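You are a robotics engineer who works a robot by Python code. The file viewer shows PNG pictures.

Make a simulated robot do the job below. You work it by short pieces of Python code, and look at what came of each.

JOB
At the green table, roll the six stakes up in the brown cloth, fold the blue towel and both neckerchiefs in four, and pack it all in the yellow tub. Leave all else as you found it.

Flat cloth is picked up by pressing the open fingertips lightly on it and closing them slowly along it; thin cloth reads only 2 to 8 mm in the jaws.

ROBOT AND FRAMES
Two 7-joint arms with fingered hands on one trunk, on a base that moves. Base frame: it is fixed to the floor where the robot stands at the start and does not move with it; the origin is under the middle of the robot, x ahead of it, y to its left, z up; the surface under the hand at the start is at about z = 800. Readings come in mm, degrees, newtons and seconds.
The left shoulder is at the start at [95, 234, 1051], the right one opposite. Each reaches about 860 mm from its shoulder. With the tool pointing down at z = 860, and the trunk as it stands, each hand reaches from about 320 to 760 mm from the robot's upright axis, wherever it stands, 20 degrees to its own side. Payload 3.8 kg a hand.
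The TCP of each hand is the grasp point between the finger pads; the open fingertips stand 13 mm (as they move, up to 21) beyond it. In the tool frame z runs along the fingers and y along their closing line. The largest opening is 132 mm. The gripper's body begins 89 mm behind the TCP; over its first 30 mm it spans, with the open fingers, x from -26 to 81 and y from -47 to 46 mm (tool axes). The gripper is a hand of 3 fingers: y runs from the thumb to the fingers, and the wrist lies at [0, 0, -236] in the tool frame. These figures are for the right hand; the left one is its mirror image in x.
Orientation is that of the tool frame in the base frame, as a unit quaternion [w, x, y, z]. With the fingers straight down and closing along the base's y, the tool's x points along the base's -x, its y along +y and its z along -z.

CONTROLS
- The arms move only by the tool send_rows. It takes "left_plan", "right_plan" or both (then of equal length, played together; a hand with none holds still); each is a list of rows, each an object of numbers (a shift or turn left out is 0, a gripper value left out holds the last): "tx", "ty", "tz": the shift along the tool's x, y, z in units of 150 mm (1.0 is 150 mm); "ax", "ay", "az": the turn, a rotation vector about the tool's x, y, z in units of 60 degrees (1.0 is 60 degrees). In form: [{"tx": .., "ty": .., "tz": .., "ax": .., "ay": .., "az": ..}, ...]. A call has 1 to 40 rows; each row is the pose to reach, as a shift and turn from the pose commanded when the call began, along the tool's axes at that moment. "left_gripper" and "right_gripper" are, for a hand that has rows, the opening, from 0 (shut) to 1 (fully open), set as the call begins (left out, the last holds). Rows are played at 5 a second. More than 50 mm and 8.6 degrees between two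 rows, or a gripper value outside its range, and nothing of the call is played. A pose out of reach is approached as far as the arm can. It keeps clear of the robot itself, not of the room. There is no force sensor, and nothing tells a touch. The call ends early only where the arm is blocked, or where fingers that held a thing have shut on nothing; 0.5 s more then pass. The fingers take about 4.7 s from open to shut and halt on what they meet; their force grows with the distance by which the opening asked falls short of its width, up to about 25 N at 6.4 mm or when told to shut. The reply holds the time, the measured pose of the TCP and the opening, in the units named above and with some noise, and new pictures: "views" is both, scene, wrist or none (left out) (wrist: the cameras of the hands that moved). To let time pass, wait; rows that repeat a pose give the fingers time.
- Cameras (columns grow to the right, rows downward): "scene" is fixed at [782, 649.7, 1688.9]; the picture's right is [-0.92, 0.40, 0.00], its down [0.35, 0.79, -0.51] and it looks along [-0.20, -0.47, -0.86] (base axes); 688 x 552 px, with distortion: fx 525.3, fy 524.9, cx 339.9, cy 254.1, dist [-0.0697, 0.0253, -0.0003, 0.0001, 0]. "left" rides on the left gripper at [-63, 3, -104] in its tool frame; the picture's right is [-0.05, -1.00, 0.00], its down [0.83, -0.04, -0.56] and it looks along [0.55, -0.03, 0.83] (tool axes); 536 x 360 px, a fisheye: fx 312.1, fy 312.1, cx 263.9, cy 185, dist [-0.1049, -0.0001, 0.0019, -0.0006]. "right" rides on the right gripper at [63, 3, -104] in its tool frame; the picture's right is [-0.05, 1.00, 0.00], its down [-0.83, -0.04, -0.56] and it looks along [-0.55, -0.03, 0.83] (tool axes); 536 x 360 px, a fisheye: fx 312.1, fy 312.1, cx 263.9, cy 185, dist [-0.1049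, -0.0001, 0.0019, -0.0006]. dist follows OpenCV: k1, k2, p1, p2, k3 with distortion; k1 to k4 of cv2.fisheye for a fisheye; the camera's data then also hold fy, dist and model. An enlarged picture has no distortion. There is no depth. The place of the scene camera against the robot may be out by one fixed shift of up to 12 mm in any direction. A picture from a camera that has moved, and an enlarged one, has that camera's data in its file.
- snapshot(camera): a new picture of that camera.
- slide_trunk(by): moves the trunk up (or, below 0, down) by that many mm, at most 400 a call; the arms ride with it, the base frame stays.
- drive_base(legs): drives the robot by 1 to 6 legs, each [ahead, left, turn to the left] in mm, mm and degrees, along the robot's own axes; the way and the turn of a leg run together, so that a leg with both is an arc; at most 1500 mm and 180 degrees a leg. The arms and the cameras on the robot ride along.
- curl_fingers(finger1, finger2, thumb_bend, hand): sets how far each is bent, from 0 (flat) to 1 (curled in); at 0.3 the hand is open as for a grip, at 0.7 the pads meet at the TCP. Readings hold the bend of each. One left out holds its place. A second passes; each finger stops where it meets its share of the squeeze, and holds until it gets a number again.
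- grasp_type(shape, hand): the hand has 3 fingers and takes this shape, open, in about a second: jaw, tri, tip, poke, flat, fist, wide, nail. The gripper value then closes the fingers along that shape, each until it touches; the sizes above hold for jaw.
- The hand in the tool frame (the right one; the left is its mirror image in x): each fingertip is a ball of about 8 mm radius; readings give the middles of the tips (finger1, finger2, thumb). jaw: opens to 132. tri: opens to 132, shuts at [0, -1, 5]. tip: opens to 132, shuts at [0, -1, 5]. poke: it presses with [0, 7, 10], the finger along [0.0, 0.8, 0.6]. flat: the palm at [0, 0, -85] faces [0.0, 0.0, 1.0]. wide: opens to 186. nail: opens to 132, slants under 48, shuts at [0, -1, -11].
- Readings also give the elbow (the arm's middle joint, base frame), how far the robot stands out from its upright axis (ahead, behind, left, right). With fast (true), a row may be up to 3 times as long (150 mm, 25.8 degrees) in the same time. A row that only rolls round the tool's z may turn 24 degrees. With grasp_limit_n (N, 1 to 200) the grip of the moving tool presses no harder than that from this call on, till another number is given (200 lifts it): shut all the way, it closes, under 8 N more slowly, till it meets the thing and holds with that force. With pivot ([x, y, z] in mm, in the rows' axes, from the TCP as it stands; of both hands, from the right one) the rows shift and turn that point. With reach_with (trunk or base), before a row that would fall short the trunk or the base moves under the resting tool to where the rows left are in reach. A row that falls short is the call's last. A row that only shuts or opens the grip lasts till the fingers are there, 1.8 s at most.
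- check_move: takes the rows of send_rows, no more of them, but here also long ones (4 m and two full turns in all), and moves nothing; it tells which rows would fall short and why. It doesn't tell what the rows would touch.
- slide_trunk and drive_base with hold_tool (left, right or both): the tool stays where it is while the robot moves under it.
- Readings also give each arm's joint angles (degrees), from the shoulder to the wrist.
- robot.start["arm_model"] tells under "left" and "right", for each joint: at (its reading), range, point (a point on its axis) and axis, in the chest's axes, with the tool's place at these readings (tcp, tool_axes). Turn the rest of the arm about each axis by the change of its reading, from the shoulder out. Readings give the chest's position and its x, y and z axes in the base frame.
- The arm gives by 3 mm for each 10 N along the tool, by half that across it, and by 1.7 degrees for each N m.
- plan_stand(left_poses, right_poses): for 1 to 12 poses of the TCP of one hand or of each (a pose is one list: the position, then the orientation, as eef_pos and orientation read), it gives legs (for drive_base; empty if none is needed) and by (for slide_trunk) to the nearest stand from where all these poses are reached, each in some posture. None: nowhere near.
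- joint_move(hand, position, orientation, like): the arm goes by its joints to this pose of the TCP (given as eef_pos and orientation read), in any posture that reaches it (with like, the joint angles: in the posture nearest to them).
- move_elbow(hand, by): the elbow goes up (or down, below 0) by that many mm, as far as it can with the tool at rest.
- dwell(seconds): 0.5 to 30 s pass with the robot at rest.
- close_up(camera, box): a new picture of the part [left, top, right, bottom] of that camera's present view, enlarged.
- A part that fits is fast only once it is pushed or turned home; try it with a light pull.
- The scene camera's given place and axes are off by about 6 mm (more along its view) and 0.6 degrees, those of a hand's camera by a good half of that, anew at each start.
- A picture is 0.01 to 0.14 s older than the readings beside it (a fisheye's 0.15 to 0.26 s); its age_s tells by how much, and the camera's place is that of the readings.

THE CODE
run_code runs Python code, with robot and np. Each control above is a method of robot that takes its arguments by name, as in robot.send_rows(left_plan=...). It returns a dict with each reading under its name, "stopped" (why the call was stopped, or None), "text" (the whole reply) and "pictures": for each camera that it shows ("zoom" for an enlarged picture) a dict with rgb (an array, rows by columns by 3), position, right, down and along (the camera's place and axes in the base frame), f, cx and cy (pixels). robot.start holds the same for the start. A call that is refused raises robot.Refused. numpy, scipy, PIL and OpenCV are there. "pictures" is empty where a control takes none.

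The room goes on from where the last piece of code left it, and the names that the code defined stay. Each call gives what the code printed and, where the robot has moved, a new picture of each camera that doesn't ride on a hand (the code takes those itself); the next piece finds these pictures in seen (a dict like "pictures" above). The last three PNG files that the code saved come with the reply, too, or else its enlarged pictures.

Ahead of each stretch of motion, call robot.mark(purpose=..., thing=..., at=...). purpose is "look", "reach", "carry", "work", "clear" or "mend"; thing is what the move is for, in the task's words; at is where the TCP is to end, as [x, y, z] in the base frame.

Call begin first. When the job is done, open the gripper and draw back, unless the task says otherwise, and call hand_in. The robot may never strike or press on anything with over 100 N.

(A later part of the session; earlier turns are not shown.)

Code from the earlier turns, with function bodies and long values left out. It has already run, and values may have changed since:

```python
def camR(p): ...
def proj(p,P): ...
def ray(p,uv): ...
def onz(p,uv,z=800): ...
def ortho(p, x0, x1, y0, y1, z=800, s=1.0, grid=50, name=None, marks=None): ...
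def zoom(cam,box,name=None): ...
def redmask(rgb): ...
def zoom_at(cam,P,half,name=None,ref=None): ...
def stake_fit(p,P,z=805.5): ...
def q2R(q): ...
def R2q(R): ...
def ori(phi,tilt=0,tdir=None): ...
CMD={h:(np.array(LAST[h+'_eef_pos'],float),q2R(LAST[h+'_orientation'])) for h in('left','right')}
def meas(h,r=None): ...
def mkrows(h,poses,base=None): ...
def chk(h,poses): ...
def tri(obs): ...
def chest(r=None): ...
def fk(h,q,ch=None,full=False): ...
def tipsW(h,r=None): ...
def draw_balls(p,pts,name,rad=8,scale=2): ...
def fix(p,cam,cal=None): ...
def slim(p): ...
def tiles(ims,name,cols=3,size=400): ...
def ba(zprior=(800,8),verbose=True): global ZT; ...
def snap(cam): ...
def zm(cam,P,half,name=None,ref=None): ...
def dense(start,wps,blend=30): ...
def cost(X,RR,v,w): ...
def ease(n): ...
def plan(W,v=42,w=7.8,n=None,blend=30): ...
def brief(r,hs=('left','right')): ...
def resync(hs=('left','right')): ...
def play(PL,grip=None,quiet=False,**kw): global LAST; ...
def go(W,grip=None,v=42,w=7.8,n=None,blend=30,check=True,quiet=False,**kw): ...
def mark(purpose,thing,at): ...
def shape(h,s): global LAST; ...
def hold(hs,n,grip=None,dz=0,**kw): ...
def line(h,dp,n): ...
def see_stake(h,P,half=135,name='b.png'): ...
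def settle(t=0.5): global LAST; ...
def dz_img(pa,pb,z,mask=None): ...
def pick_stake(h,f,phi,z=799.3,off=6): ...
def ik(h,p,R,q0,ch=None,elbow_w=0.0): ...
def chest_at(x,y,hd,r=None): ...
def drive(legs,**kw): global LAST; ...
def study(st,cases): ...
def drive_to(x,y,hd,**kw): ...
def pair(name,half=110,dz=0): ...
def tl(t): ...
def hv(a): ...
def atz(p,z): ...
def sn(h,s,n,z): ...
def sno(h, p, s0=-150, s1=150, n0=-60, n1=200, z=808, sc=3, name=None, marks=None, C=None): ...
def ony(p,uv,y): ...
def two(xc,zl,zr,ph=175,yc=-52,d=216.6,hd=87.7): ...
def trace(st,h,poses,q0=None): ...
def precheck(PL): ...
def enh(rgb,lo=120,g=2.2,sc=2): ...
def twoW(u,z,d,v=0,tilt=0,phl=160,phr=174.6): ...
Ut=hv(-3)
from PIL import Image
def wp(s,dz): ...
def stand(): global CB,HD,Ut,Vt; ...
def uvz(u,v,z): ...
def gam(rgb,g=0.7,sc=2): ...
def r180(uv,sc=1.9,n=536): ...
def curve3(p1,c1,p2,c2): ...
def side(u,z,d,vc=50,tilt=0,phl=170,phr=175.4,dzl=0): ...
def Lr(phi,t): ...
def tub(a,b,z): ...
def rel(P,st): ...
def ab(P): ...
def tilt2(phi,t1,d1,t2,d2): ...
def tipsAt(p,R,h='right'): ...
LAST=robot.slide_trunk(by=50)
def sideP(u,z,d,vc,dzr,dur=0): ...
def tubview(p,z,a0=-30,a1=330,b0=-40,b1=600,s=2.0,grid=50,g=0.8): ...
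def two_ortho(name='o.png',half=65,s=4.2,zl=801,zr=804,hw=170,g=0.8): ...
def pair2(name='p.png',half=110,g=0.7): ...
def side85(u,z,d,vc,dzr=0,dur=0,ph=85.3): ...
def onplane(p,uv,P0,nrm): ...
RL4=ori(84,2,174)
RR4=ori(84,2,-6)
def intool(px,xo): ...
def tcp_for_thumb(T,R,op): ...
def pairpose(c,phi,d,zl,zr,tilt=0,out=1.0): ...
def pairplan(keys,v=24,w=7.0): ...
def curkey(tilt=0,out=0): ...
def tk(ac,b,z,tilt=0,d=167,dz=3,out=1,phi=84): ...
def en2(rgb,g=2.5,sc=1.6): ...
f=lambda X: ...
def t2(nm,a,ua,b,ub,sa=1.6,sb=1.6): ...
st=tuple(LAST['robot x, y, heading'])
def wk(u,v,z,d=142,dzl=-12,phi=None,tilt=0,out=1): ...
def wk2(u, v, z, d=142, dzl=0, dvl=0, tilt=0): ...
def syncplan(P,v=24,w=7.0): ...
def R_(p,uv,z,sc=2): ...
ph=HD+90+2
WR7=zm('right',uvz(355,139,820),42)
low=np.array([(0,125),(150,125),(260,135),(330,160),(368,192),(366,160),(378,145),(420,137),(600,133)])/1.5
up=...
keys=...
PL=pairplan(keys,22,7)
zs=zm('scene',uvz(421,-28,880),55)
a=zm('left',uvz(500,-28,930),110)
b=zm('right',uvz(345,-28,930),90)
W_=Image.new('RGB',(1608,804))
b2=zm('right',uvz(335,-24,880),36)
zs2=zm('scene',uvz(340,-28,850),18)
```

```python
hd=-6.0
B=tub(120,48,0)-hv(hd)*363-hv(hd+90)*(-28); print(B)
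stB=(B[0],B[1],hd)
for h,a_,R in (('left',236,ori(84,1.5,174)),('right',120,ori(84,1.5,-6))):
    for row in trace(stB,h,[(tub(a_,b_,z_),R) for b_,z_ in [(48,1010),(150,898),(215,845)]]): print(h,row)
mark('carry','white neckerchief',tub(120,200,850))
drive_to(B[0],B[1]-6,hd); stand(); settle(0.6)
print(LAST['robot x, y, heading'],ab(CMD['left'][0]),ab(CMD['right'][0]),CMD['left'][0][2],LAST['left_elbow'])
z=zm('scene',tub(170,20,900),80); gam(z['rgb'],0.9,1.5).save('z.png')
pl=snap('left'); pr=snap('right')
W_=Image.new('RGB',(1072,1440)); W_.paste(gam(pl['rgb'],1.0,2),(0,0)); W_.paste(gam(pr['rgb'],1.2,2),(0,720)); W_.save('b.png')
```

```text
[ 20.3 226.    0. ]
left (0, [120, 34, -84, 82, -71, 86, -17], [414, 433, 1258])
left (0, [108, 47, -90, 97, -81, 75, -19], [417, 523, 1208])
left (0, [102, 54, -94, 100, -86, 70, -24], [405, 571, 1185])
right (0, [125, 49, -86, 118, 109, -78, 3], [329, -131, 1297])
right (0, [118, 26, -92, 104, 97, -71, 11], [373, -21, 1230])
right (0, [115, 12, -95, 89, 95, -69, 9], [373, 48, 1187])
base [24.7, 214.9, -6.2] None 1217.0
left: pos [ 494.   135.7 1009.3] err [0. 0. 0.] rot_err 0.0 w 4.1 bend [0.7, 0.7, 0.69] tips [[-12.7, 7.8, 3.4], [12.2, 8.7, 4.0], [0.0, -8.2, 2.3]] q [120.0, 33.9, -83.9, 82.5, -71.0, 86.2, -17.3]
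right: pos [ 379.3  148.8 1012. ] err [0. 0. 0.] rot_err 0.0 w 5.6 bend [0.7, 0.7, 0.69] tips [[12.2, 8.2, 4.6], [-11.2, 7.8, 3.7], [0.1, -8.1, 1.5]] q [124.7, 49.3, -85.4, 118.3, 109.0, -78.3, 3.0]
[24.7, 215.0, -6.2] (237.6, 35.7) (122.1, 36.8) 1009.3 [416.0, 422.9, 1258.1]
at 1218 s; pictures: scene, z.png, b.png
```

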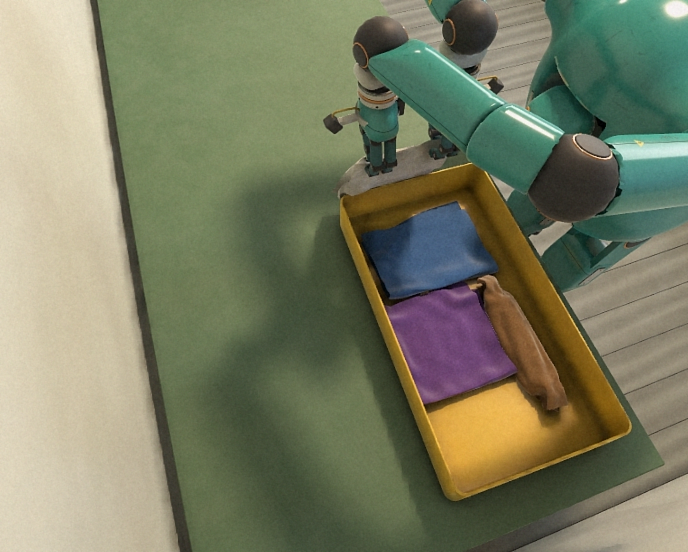

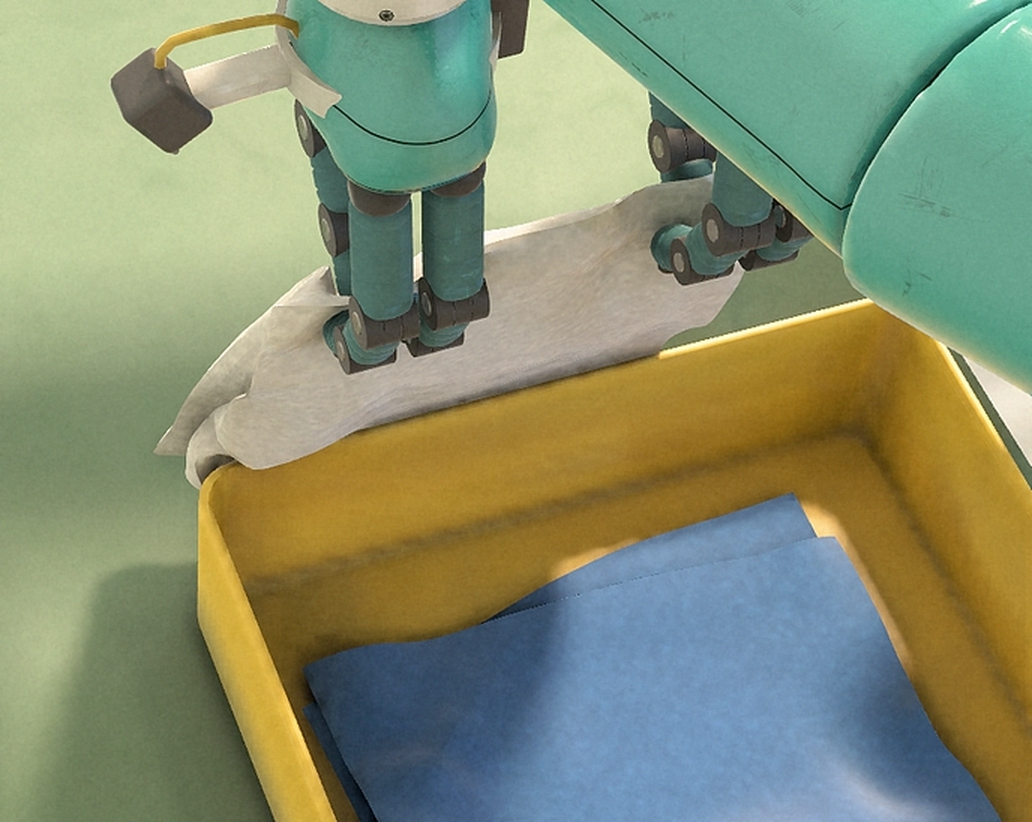

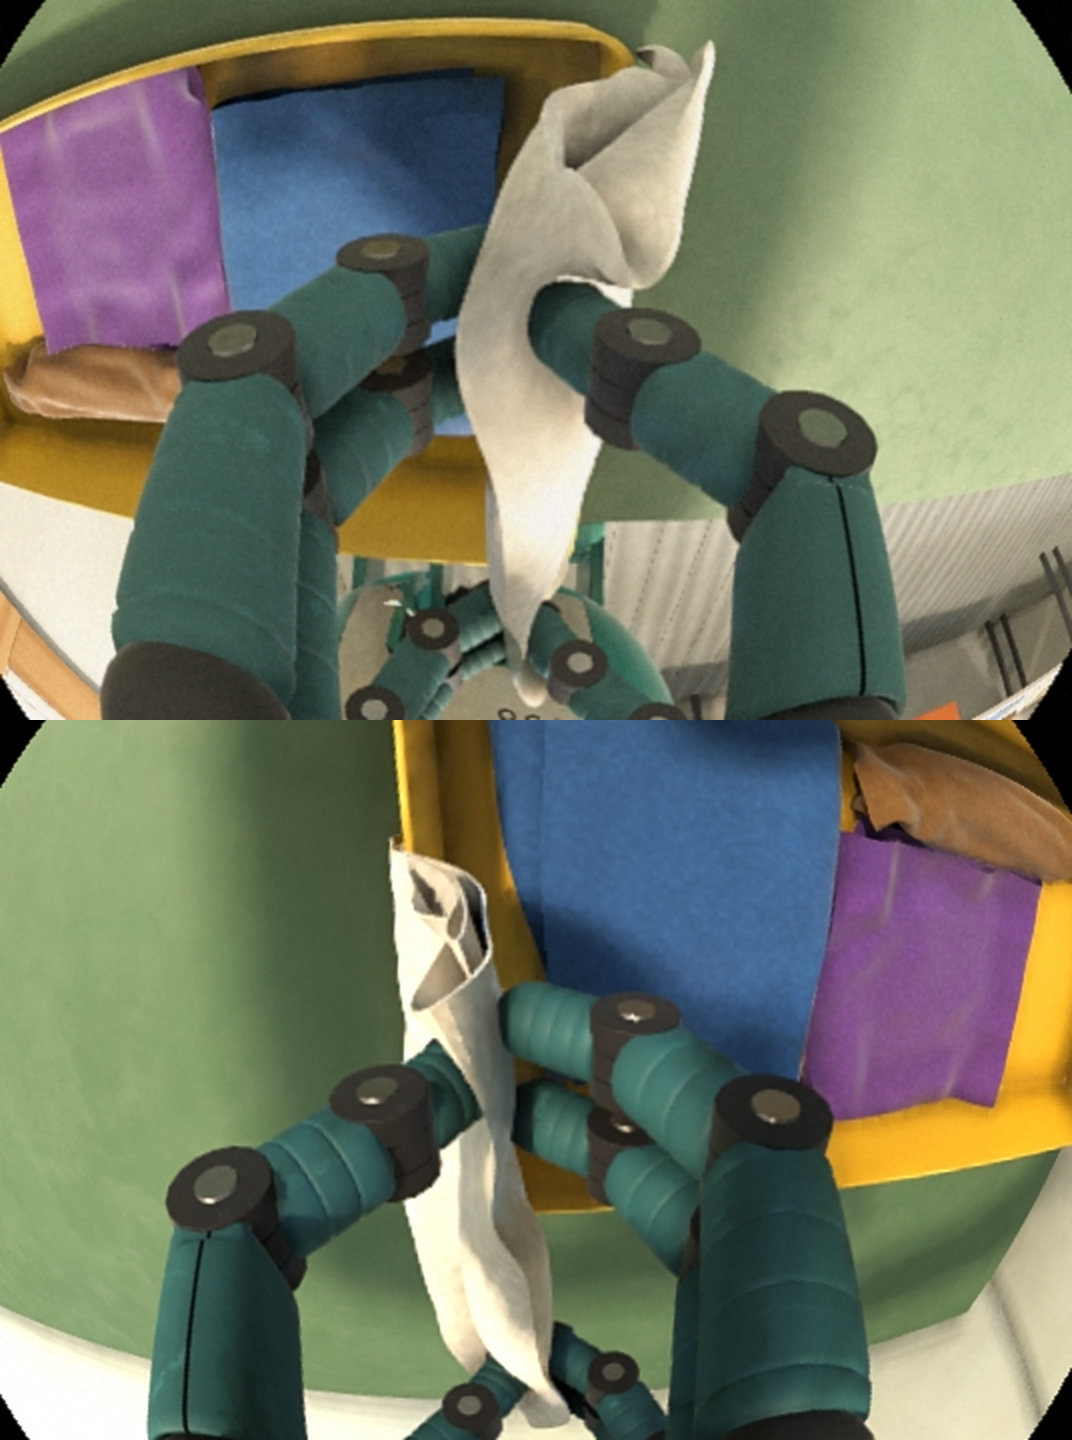

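```python
for nm,ps,pc in (('F1 back',(155,453),(712,43)),('F1 front',(195,490),(645,48))):
    X,e=tri([(z,[np.array(ps)/1.5]),(pl,[np.array(pc)/2])]); print(nm,ab(X),round(X[2]),round(e[0],1))
print('open edge at rim',ab(onz(z,np.array([660,353])/1.5,884)[0]),ab(onz(pr,np.array([403,850-720])/2,884)[0]))
print('far rim',[ab(x) for x in onz(pl,np.array([[300,38],[480,28],[590,33]])/2,884)])
```

```text
F1 back (290.6, -43.1) 848 0.6
F1 front (284.3, -10.5) 863 0.8
open edge at rim (98.8, -2.8) (100.6, -2.5)
far rim [(289.3, 123.0), (288.6, 54.0), (288.7, 14.5)]
at 1218 s; pictures: none, as the robot has not moved
```

```python
def tw(ac,b,z,tilt=0): return tk(ac,b,z,tilt,d=116,dz=3,out=1.5)
keys=[curkey(0,1.5),tw(163,48,985),tw(158,72,950),tw(159,110,916,2),tw(162,152,896,4)]
PL=pairplan(keys,18,7.0); ok=precheck(PL)
if ok:
    play(PL); settle(0.8)
    z=zm('scene',tub(170,70,850),80); gam(z['rgb'],0.9,1.5).save('z.png')
    pl=snap('left'); pr=snap('right')
    W_=Image.new('RGB',(1072,1440)); W_.paste(gam(pl['rgb'],1.0,2),(0,0)); W_.paste(gam(pr['rgb'],1.3,2),(0,720)); W_.save('b.png')
```

```text
left: pos [488.7 253.  896.2] err [ 0.  -0.2  0.2] rot_err 0.1 w 4.1 bend [0.7, 0.7, 0.69] tips [[-12.7, 7.8, 3.4], [12.2, 8.7, 4.0], [0.0, -7.6, 2.3]] q [109.9, 47.7, -92.5, 101.2, -81.8, 77.3, -15.3]
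right: pos [373.2 265.  898.4] err [-0.1 -0.3 -0.6] rot_err 0.3 w 5.6 bend [0.7, 0.7, 0.69] tips [[12.2, 8.2, 4.6], [-11.2, 7.8, 3.7], [0.1, -8.1, 1.5]] q [117.5, 26.2, -91.2, 107.9, 94.6, -67.7, 14.7]
at 1221 s; pictures: scene, z.png, b.png
```

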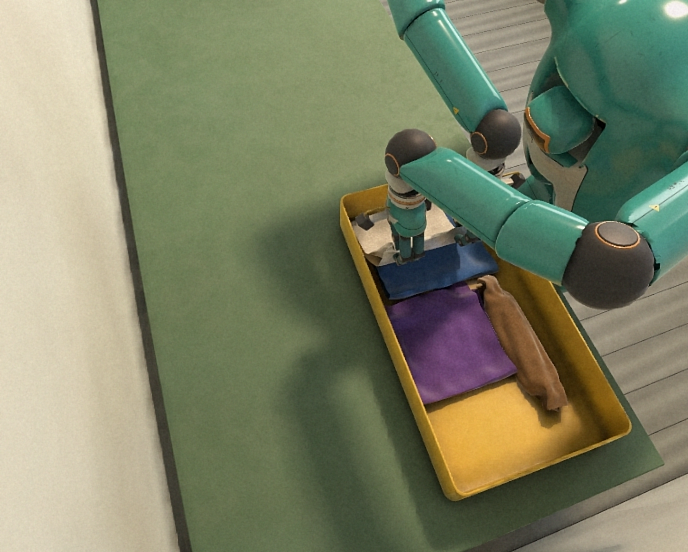

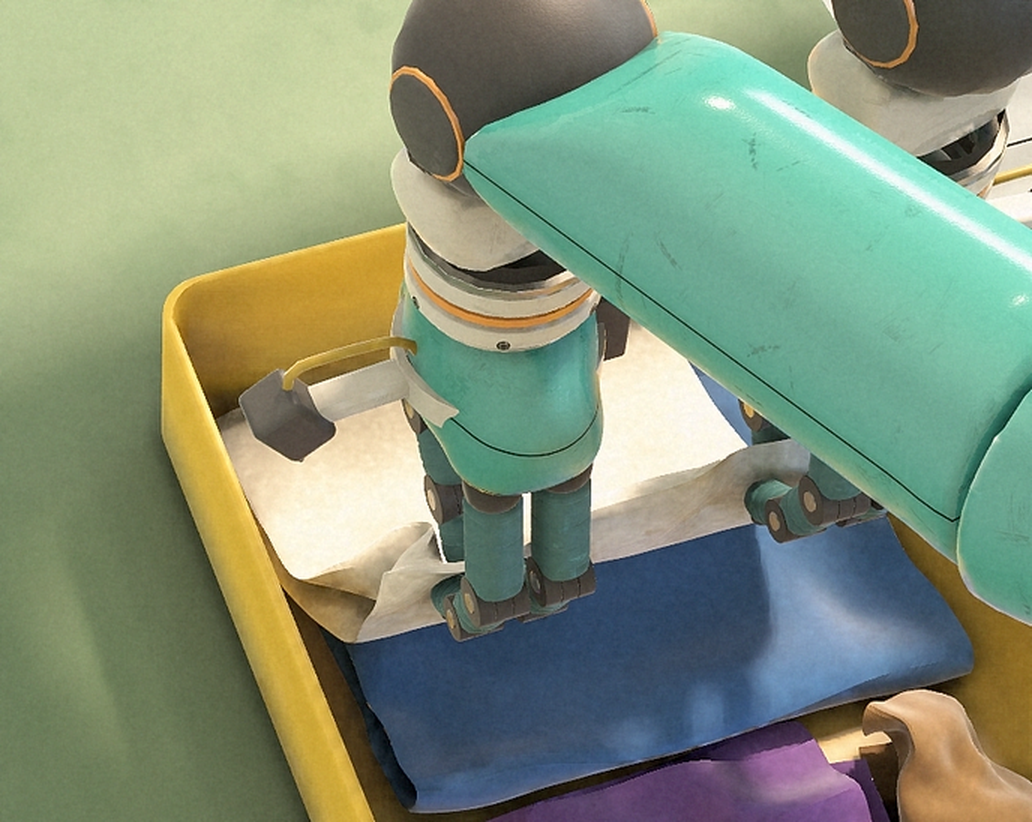

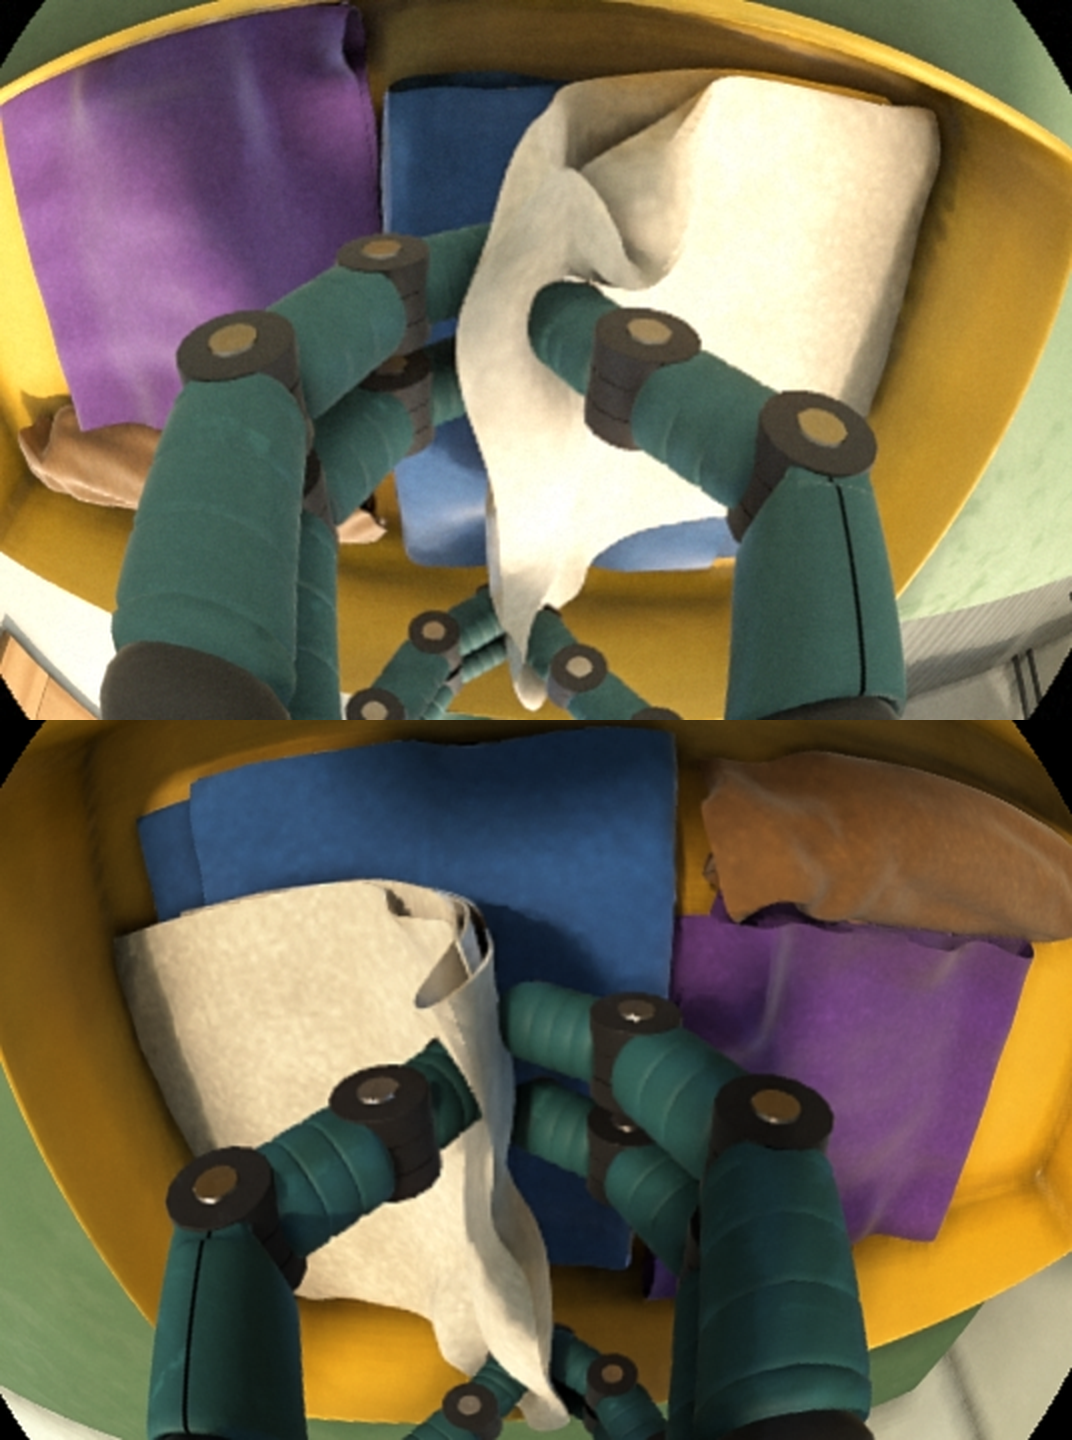

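```python
print('R tails',[ab(x) for x in onz(pr,np.array([[115,938-720],[181,912-720]])/2,814)],'L tails',[ab(x) for x in onz(pl,np.array([[938,115],[888,100]])/2,814)])
def tw2(aR,bR,bL,z,tilt):
    return (tub(aR+116,bL,z),tilt2(84,tilt,84,1.5,174)),(tub(aR,bR,z+3),tilt2(84,tilt,84,1.5,-6))
P=[tw2(106,178,173,876,5),tw2(108,195,187,852,7)]
PL=syncplan(P,14); assert precheck(PL); play(PL); settle(0.5)
z=zm('scene',tub(170,130,840),80); gam(z['rgb'],0.9,1.5).save('z.png')
pl=snap('left'); pr=snap('right')
W_=Image.new('RGB',(1072,1440)); W_.paste(gam(pl['rgb'],1.0,2),(0,0)); W_.paste(gam(pr['rgb'],1.3,2),(0,720)); W_.save('b.png')
```

```text
R tails [(82.9, 10.9), (80.1, 45.0)] L tails [(274.1, 17.3), (272.4, 40.8)]
left: pos [496.3 287.6 851.6] err [-0.   0.  -0.4] rot_err 0.2 w 4.1 bend [0.7, 0.7, 0.69] tips [[-12.7, 7.8, 3.4], [12.2, 8.7, 4.0], [0.0, -7.6, 2.3]] q [105.4, 48.6, -95.9, 100.7, -86.7, 75.4, -17.0]
right: pos [382.  307.8 855. ] err [0.2 0.2 0. ] rot_err 0.4 w 5.6 bend [0.7, 0.7, 0.69] tips [[12.2, 8.2, 4.6], [-11.2, 7.8, 3.7], [0.1, -8.1, 1.5]] q [113.5, 18.6, -93.7, 99.7, 90.0, -62.8, 14.4]
at 1223 s; pictures: scene, z.png, b.png
```

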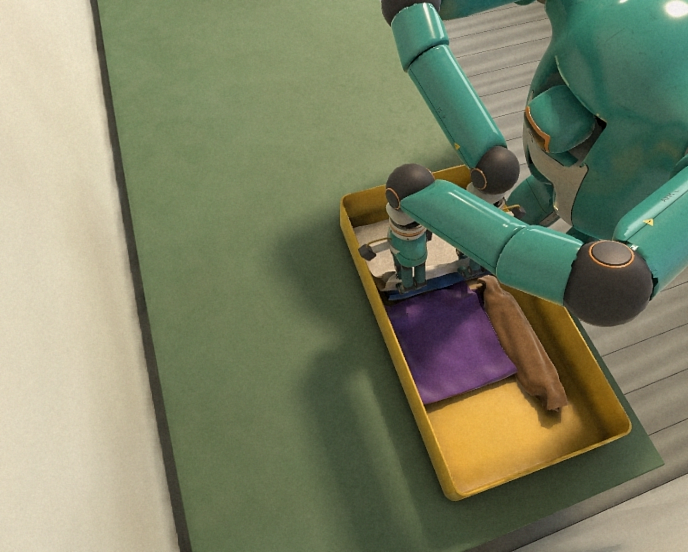

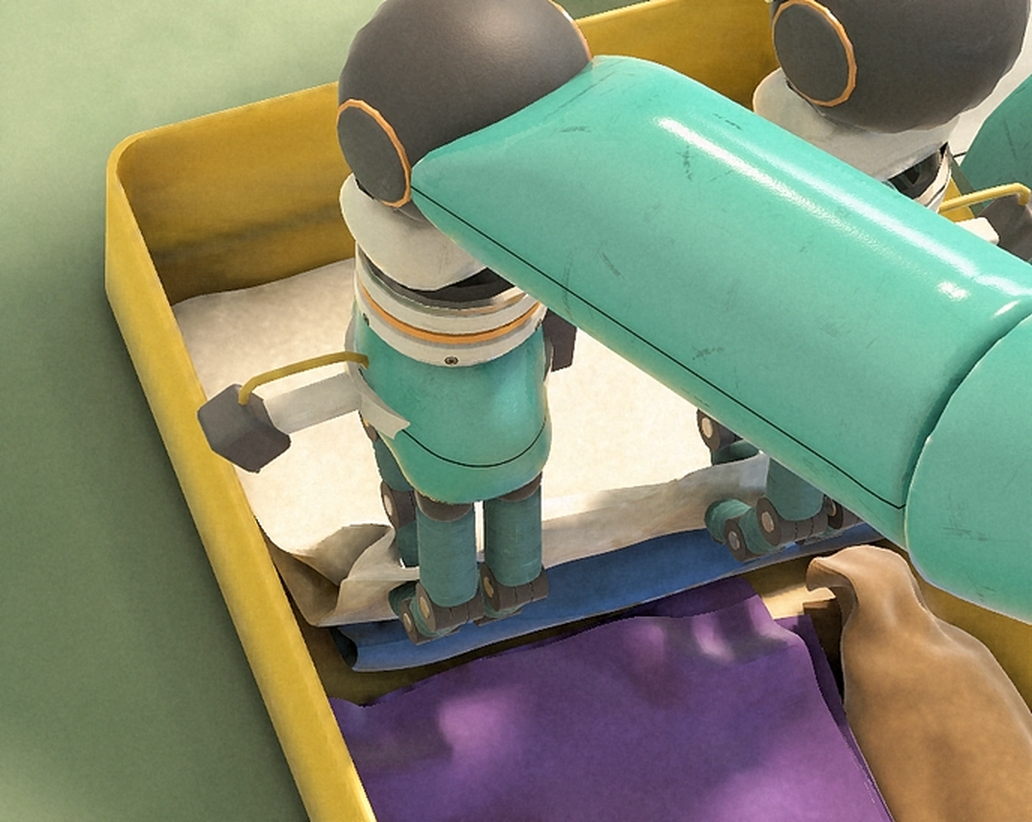

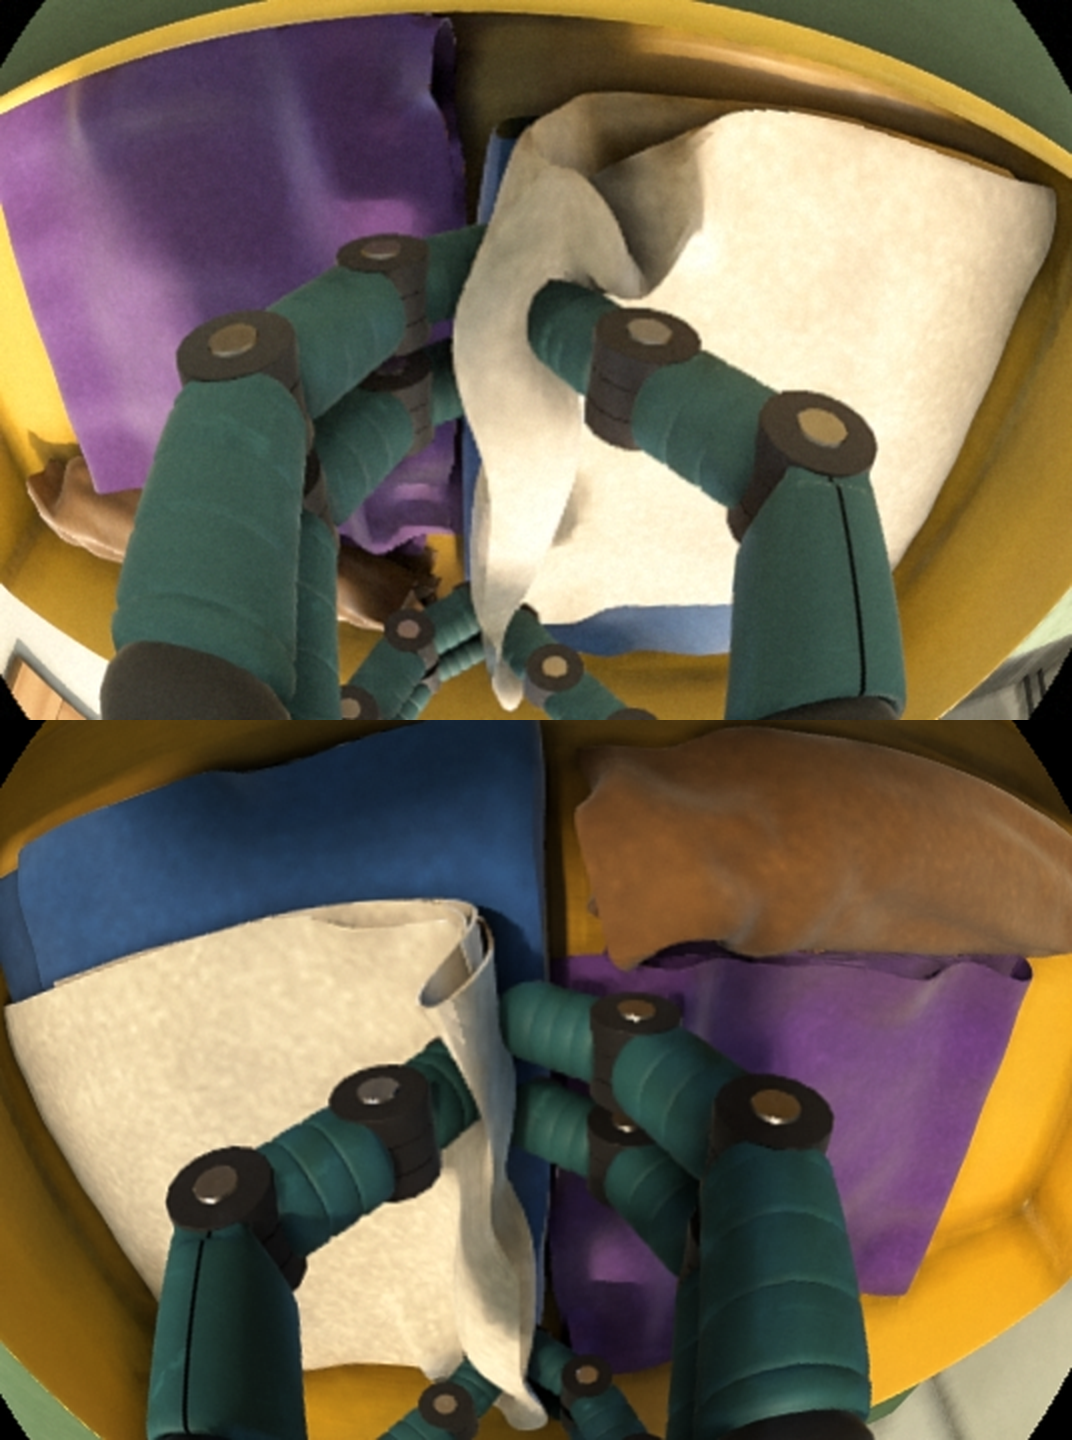

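```python
PL=syncplan([tw2(108,201,193,846,8)],10); play(PL,quiet=True)
mark('clear','white neckerchief',tub(100,170,1000))
n=8; PL={'left':[],'right':[]}
for i in range(n):
    d_=2.4*max(0,i-1); l,r=tw2(108,201+d_,193+d_,846+0.9*i,8+0.4*i); PL['left'].append(l); PL['right'].append(r)
assert precheck(PL)
play(PL,{'left':46,'right':46},quiet=True)
P=[tw2(108,221,213,882,10),tw2(106,212,206,935,5),((tub(230,200,1000),RL4),(tub(95,170,1003),RR4))]
PL=syncplan(P,24); assert precheck(PL); play(PL); settle(0.8)
z=zm('scene',tub(160,150,830),90); gam(z['rgb'],1.0,1.5).save('z.png')
pl=snap('left'); pr=snap('right')
W_=Image.new('RGB',(1072,1440)); W_.paste(gam(pl['rgb'],1.0,2),(0,0)); W_.paste(gam(pr['rgb'],1.3,2),(0,720)); W_.save('b.png')
```

```text
left: pos [ 504.   300.8 1000. ] err [0.4 0.9 0. ] rot_err 0.3 w 46.3 bend [0.56, 0.56, 0.56] tips [[-12.6, 30.7, 4.5], [12.0, 31.6, 4.7], [0.1, -32.4, 4.0]] q [115.2, 60.2, -86.2, 101.9, -71.8, 84.9, -25.5]
right: pos [ 365.9  284.1 1002.9] err [-0.3 -0.  -0.1] rot_err 0.3 w 46.4 bend [0.56, 0.56, 0.56] tips [[11.5, 30.9, 4.7], [-11.4, 30.9, 5.4], [-0.6, -31.5, 4.1]] q [126.5, 25.1, -81.8, 102.2, 107.2, -80.0, 11.8]
at 1230 s; pictures: scene, z.png, b.png
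```

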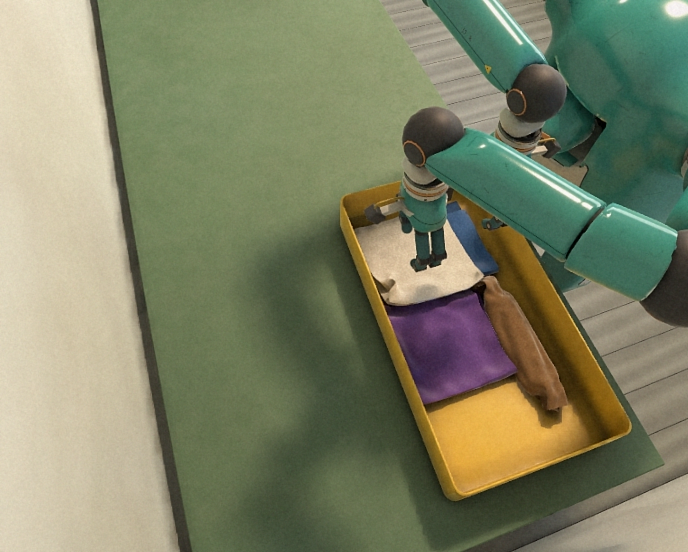

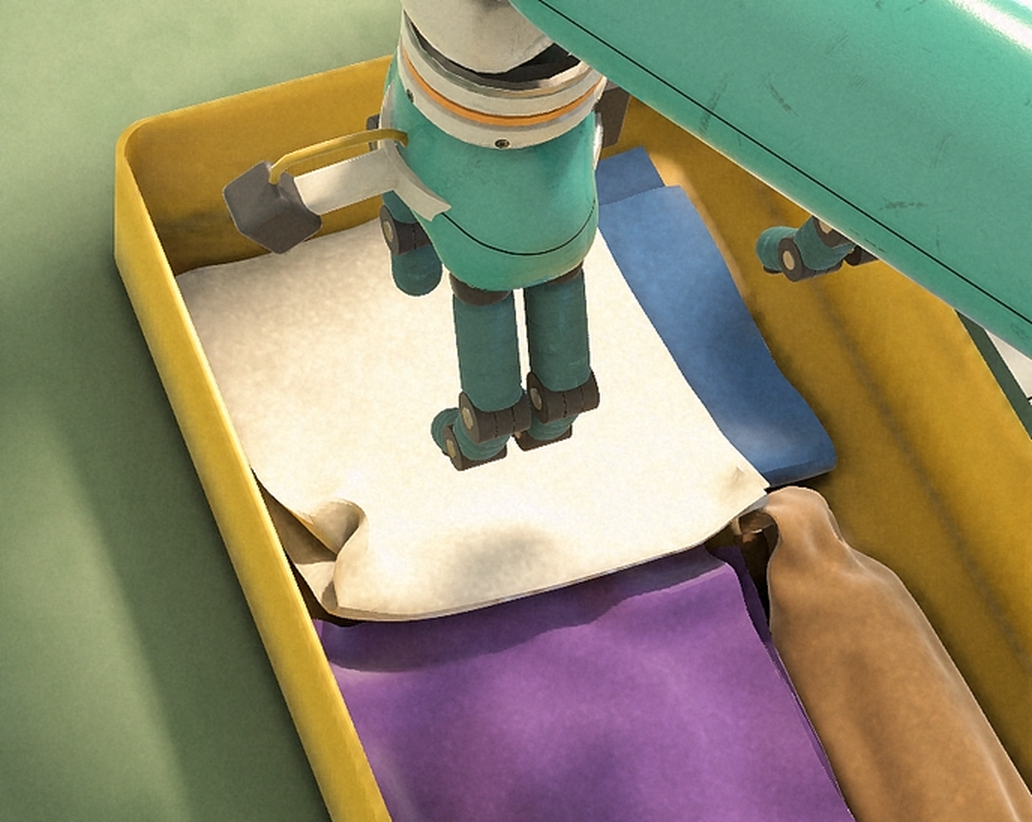

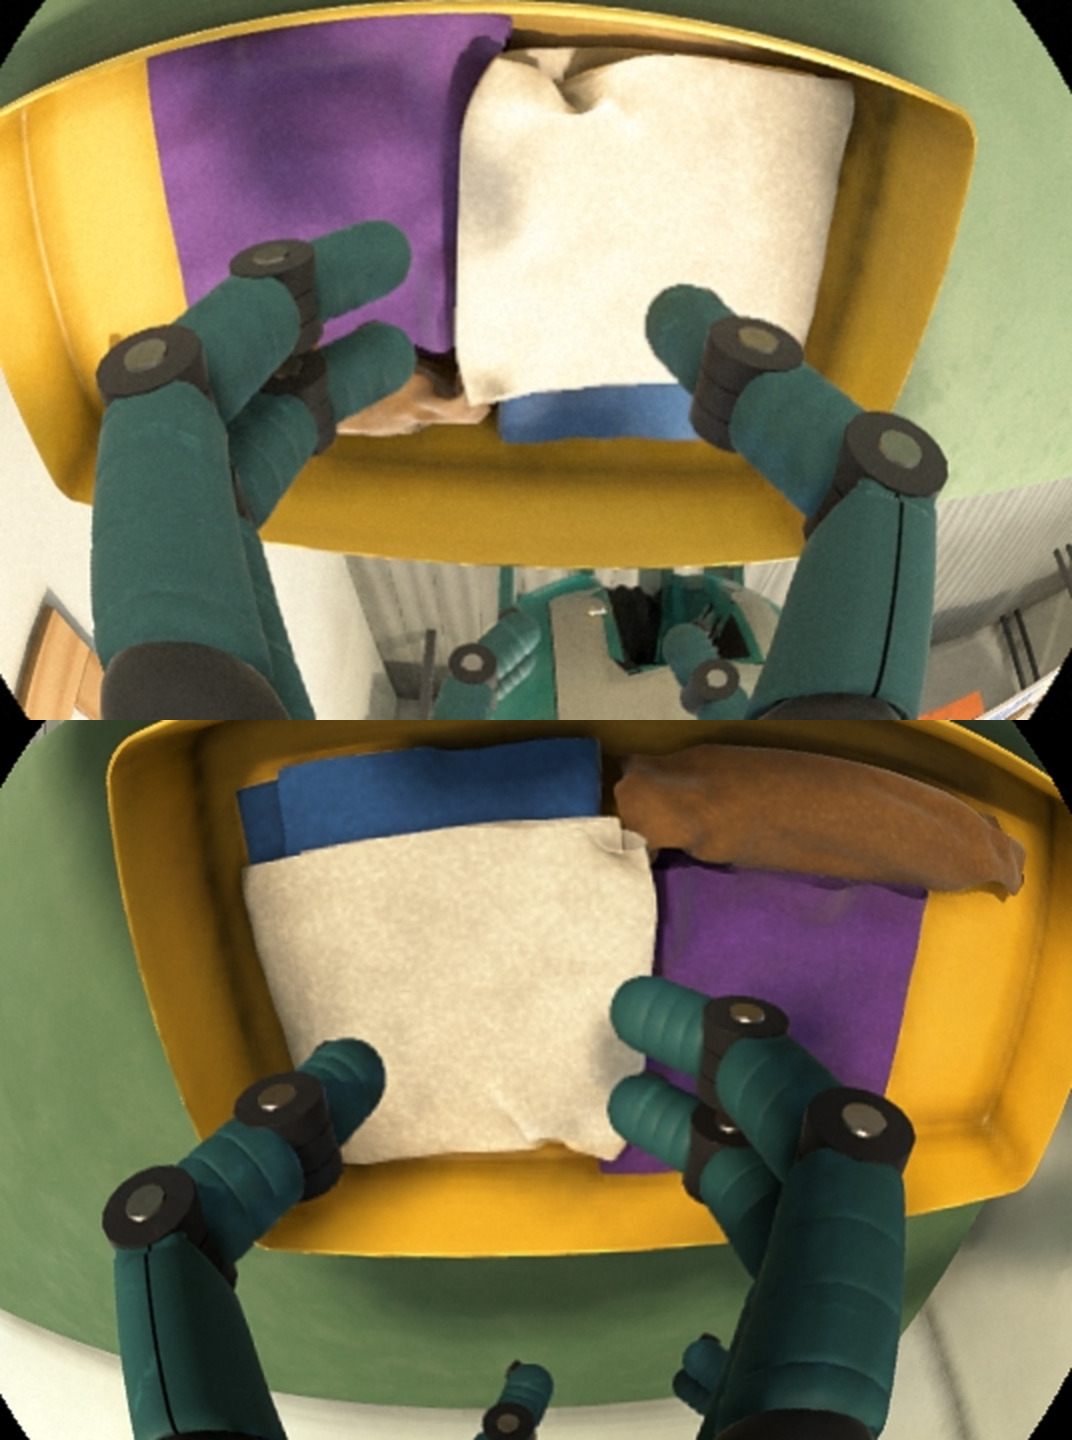

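```python
zr1=zm('scene',tub(65,350,830),75); gam(zr1['rgb'],0.8,1.5).save('a.png')
print('hump',t2('hump',z,(350,503),pl,(580,112),1.5,2))
S1=snap('scene'); S00=robot.start['pictures']['scene']
O=Image.new('RGB',(1376,552)); O.paste(Image.fromarray(S00['rgb']),(0,0)); O.paste(Image.fromarray(S1['rgb']),(688,0)); O.save('s.png')
zr2=zm('right',tub(90,130,820),150); gam(zr2['rgb'],1.3,1.8).save('r.png')
```

```text
hump [515.9 277.9 850.2] 1.9
hump [515.9 277.9 850.2]
at 1230 s; pictures: a.png, s.png, r.png
```

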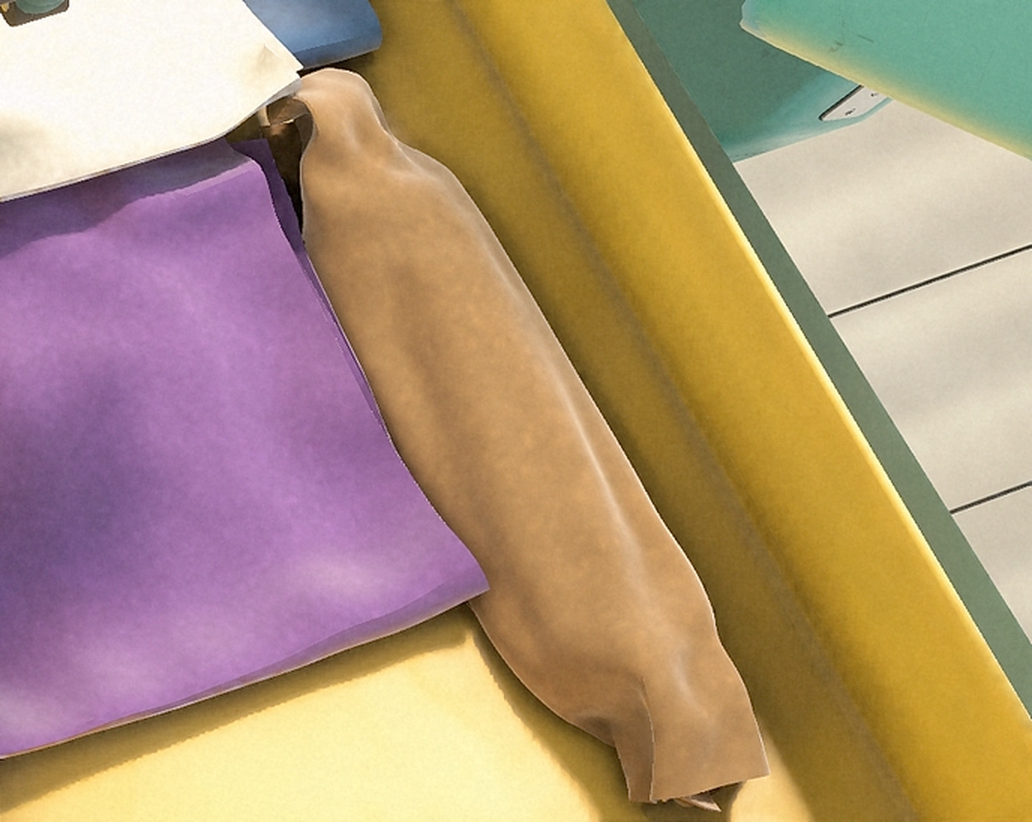

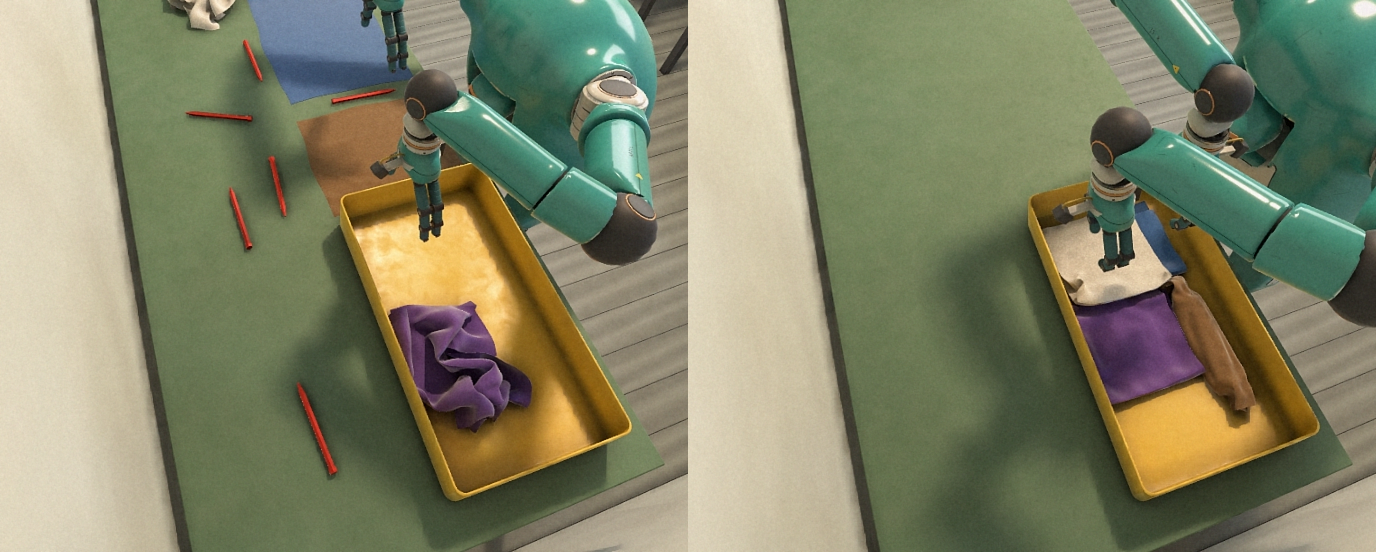

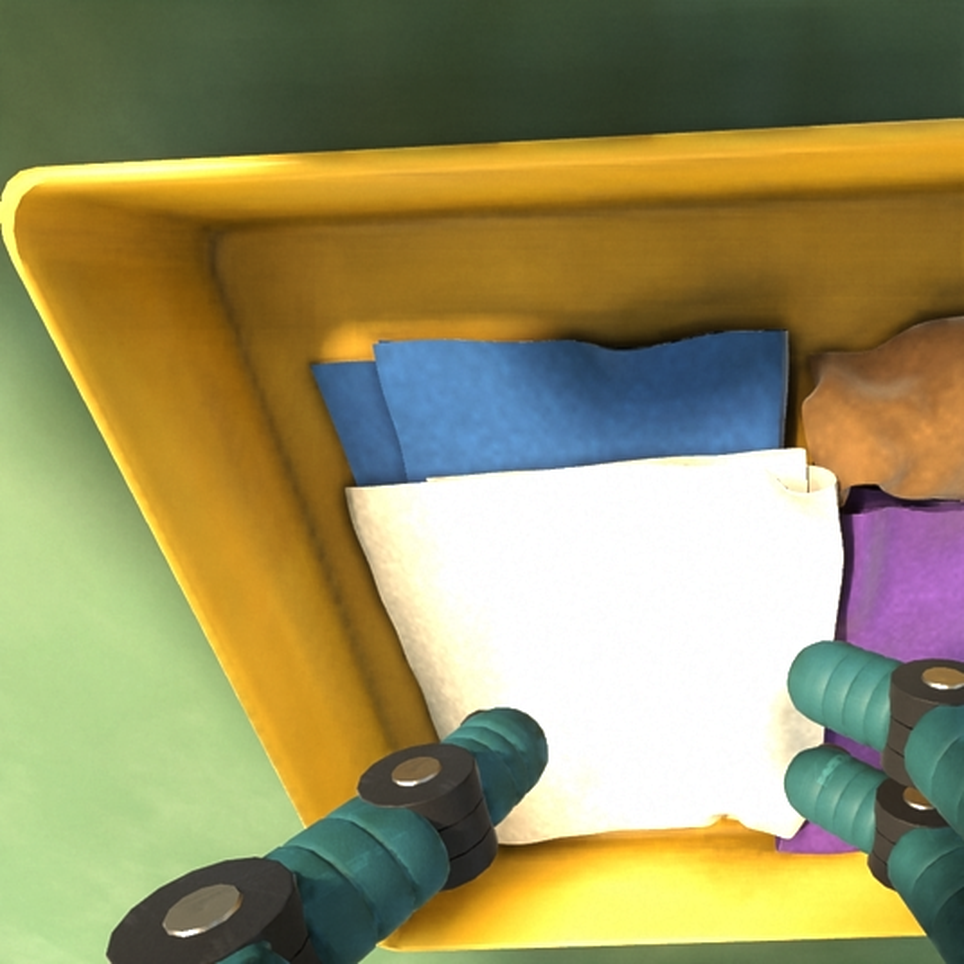

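```python
stand()
W={'left':[(uvz(400,40,1100),ori(HD+105))],'right':[(uvz(350,-190,1100),ori(HD+100))]}
mark('clear','yellow tub',W['right'][0][0])
go(W,grip={'left':90,'right':90},v=36); settle(1.0)
zf=zm('scene',tub(150,270,830),175); gam(zf['rgb'],0.9,1.7).save('z.png')
```

```text
left: pos [ 426.6  211.1 1100.3] err [-0.1 -0.5  0.3] rot_err 0.4 w 88.4 bend [0.43, 0.43, 0.44] tips [[-12.2, 52.1, 4.9], [11.7, 52.4, 5.1], [0.1, -53.8, 4.3]] q [130.4, 51.3, -82.2, 103.7, -60.7, 89.0, 4.6]
right: pos [ 352.1  -11.6 1100.4] err [-0.   0.1  0.4] rot_err 0.3 w 88.7 bend [0.43, 0.43, 0.44] tips [[12.8, 51.8, 5.5], [-11.7, 53.3, 5.2], [-0.4, -54.1, 3.9]] q [121.4, 80.1, -72.7, 124.6, 120.2, -94.8, -26.6]
at 1234 s; pictures: scene, z.png
```

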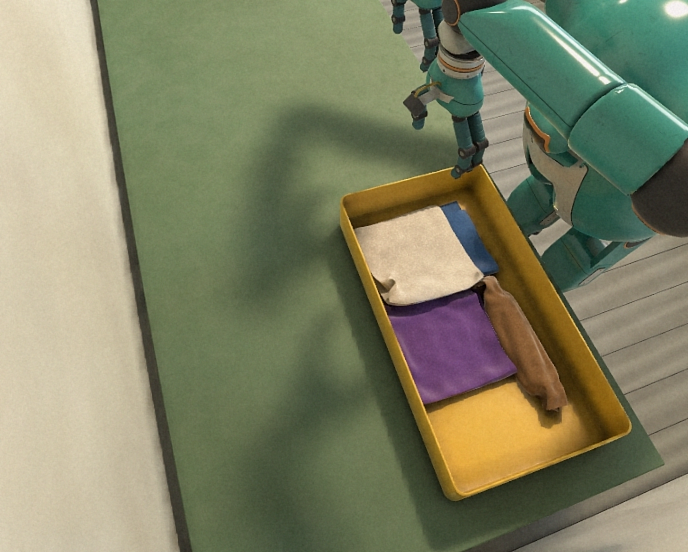

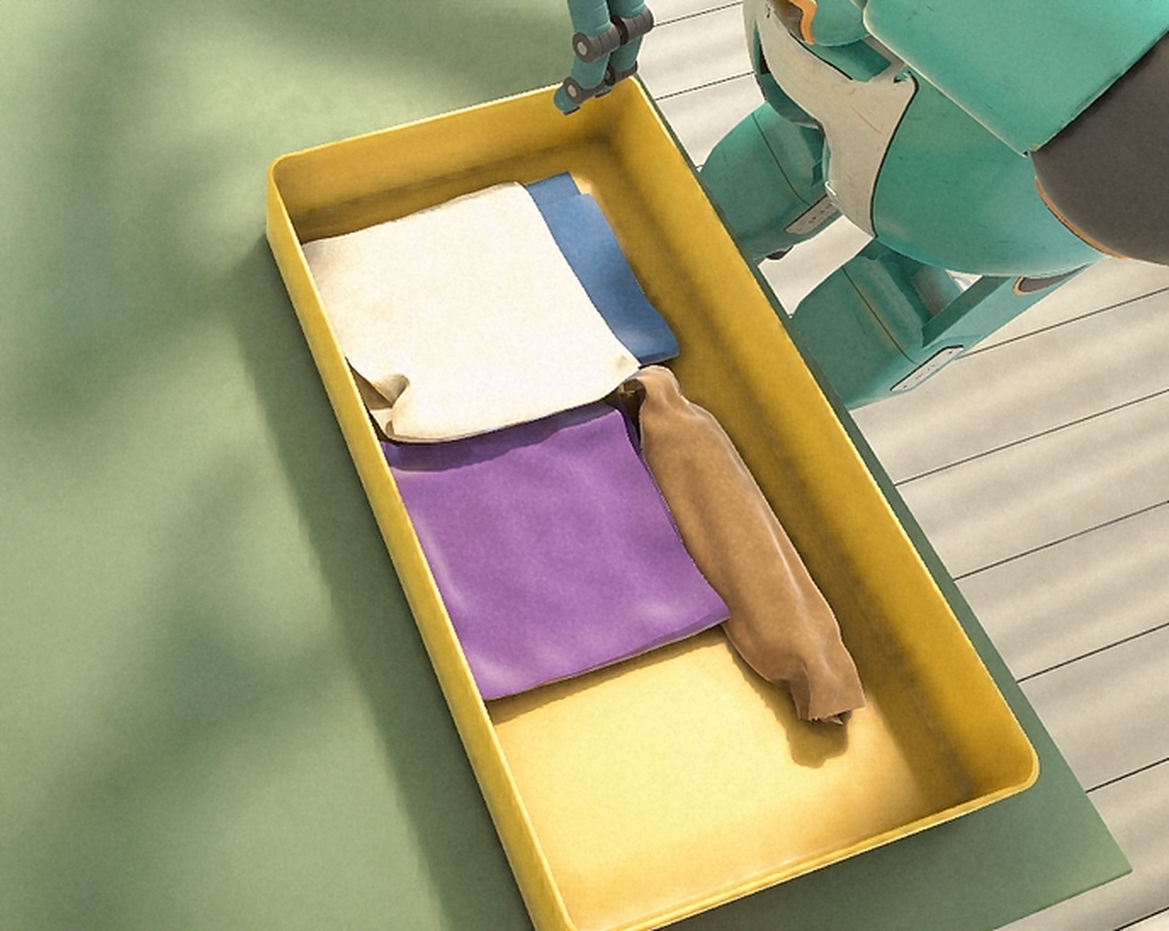

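Request:
hand_in()

```text
Handed in.
```

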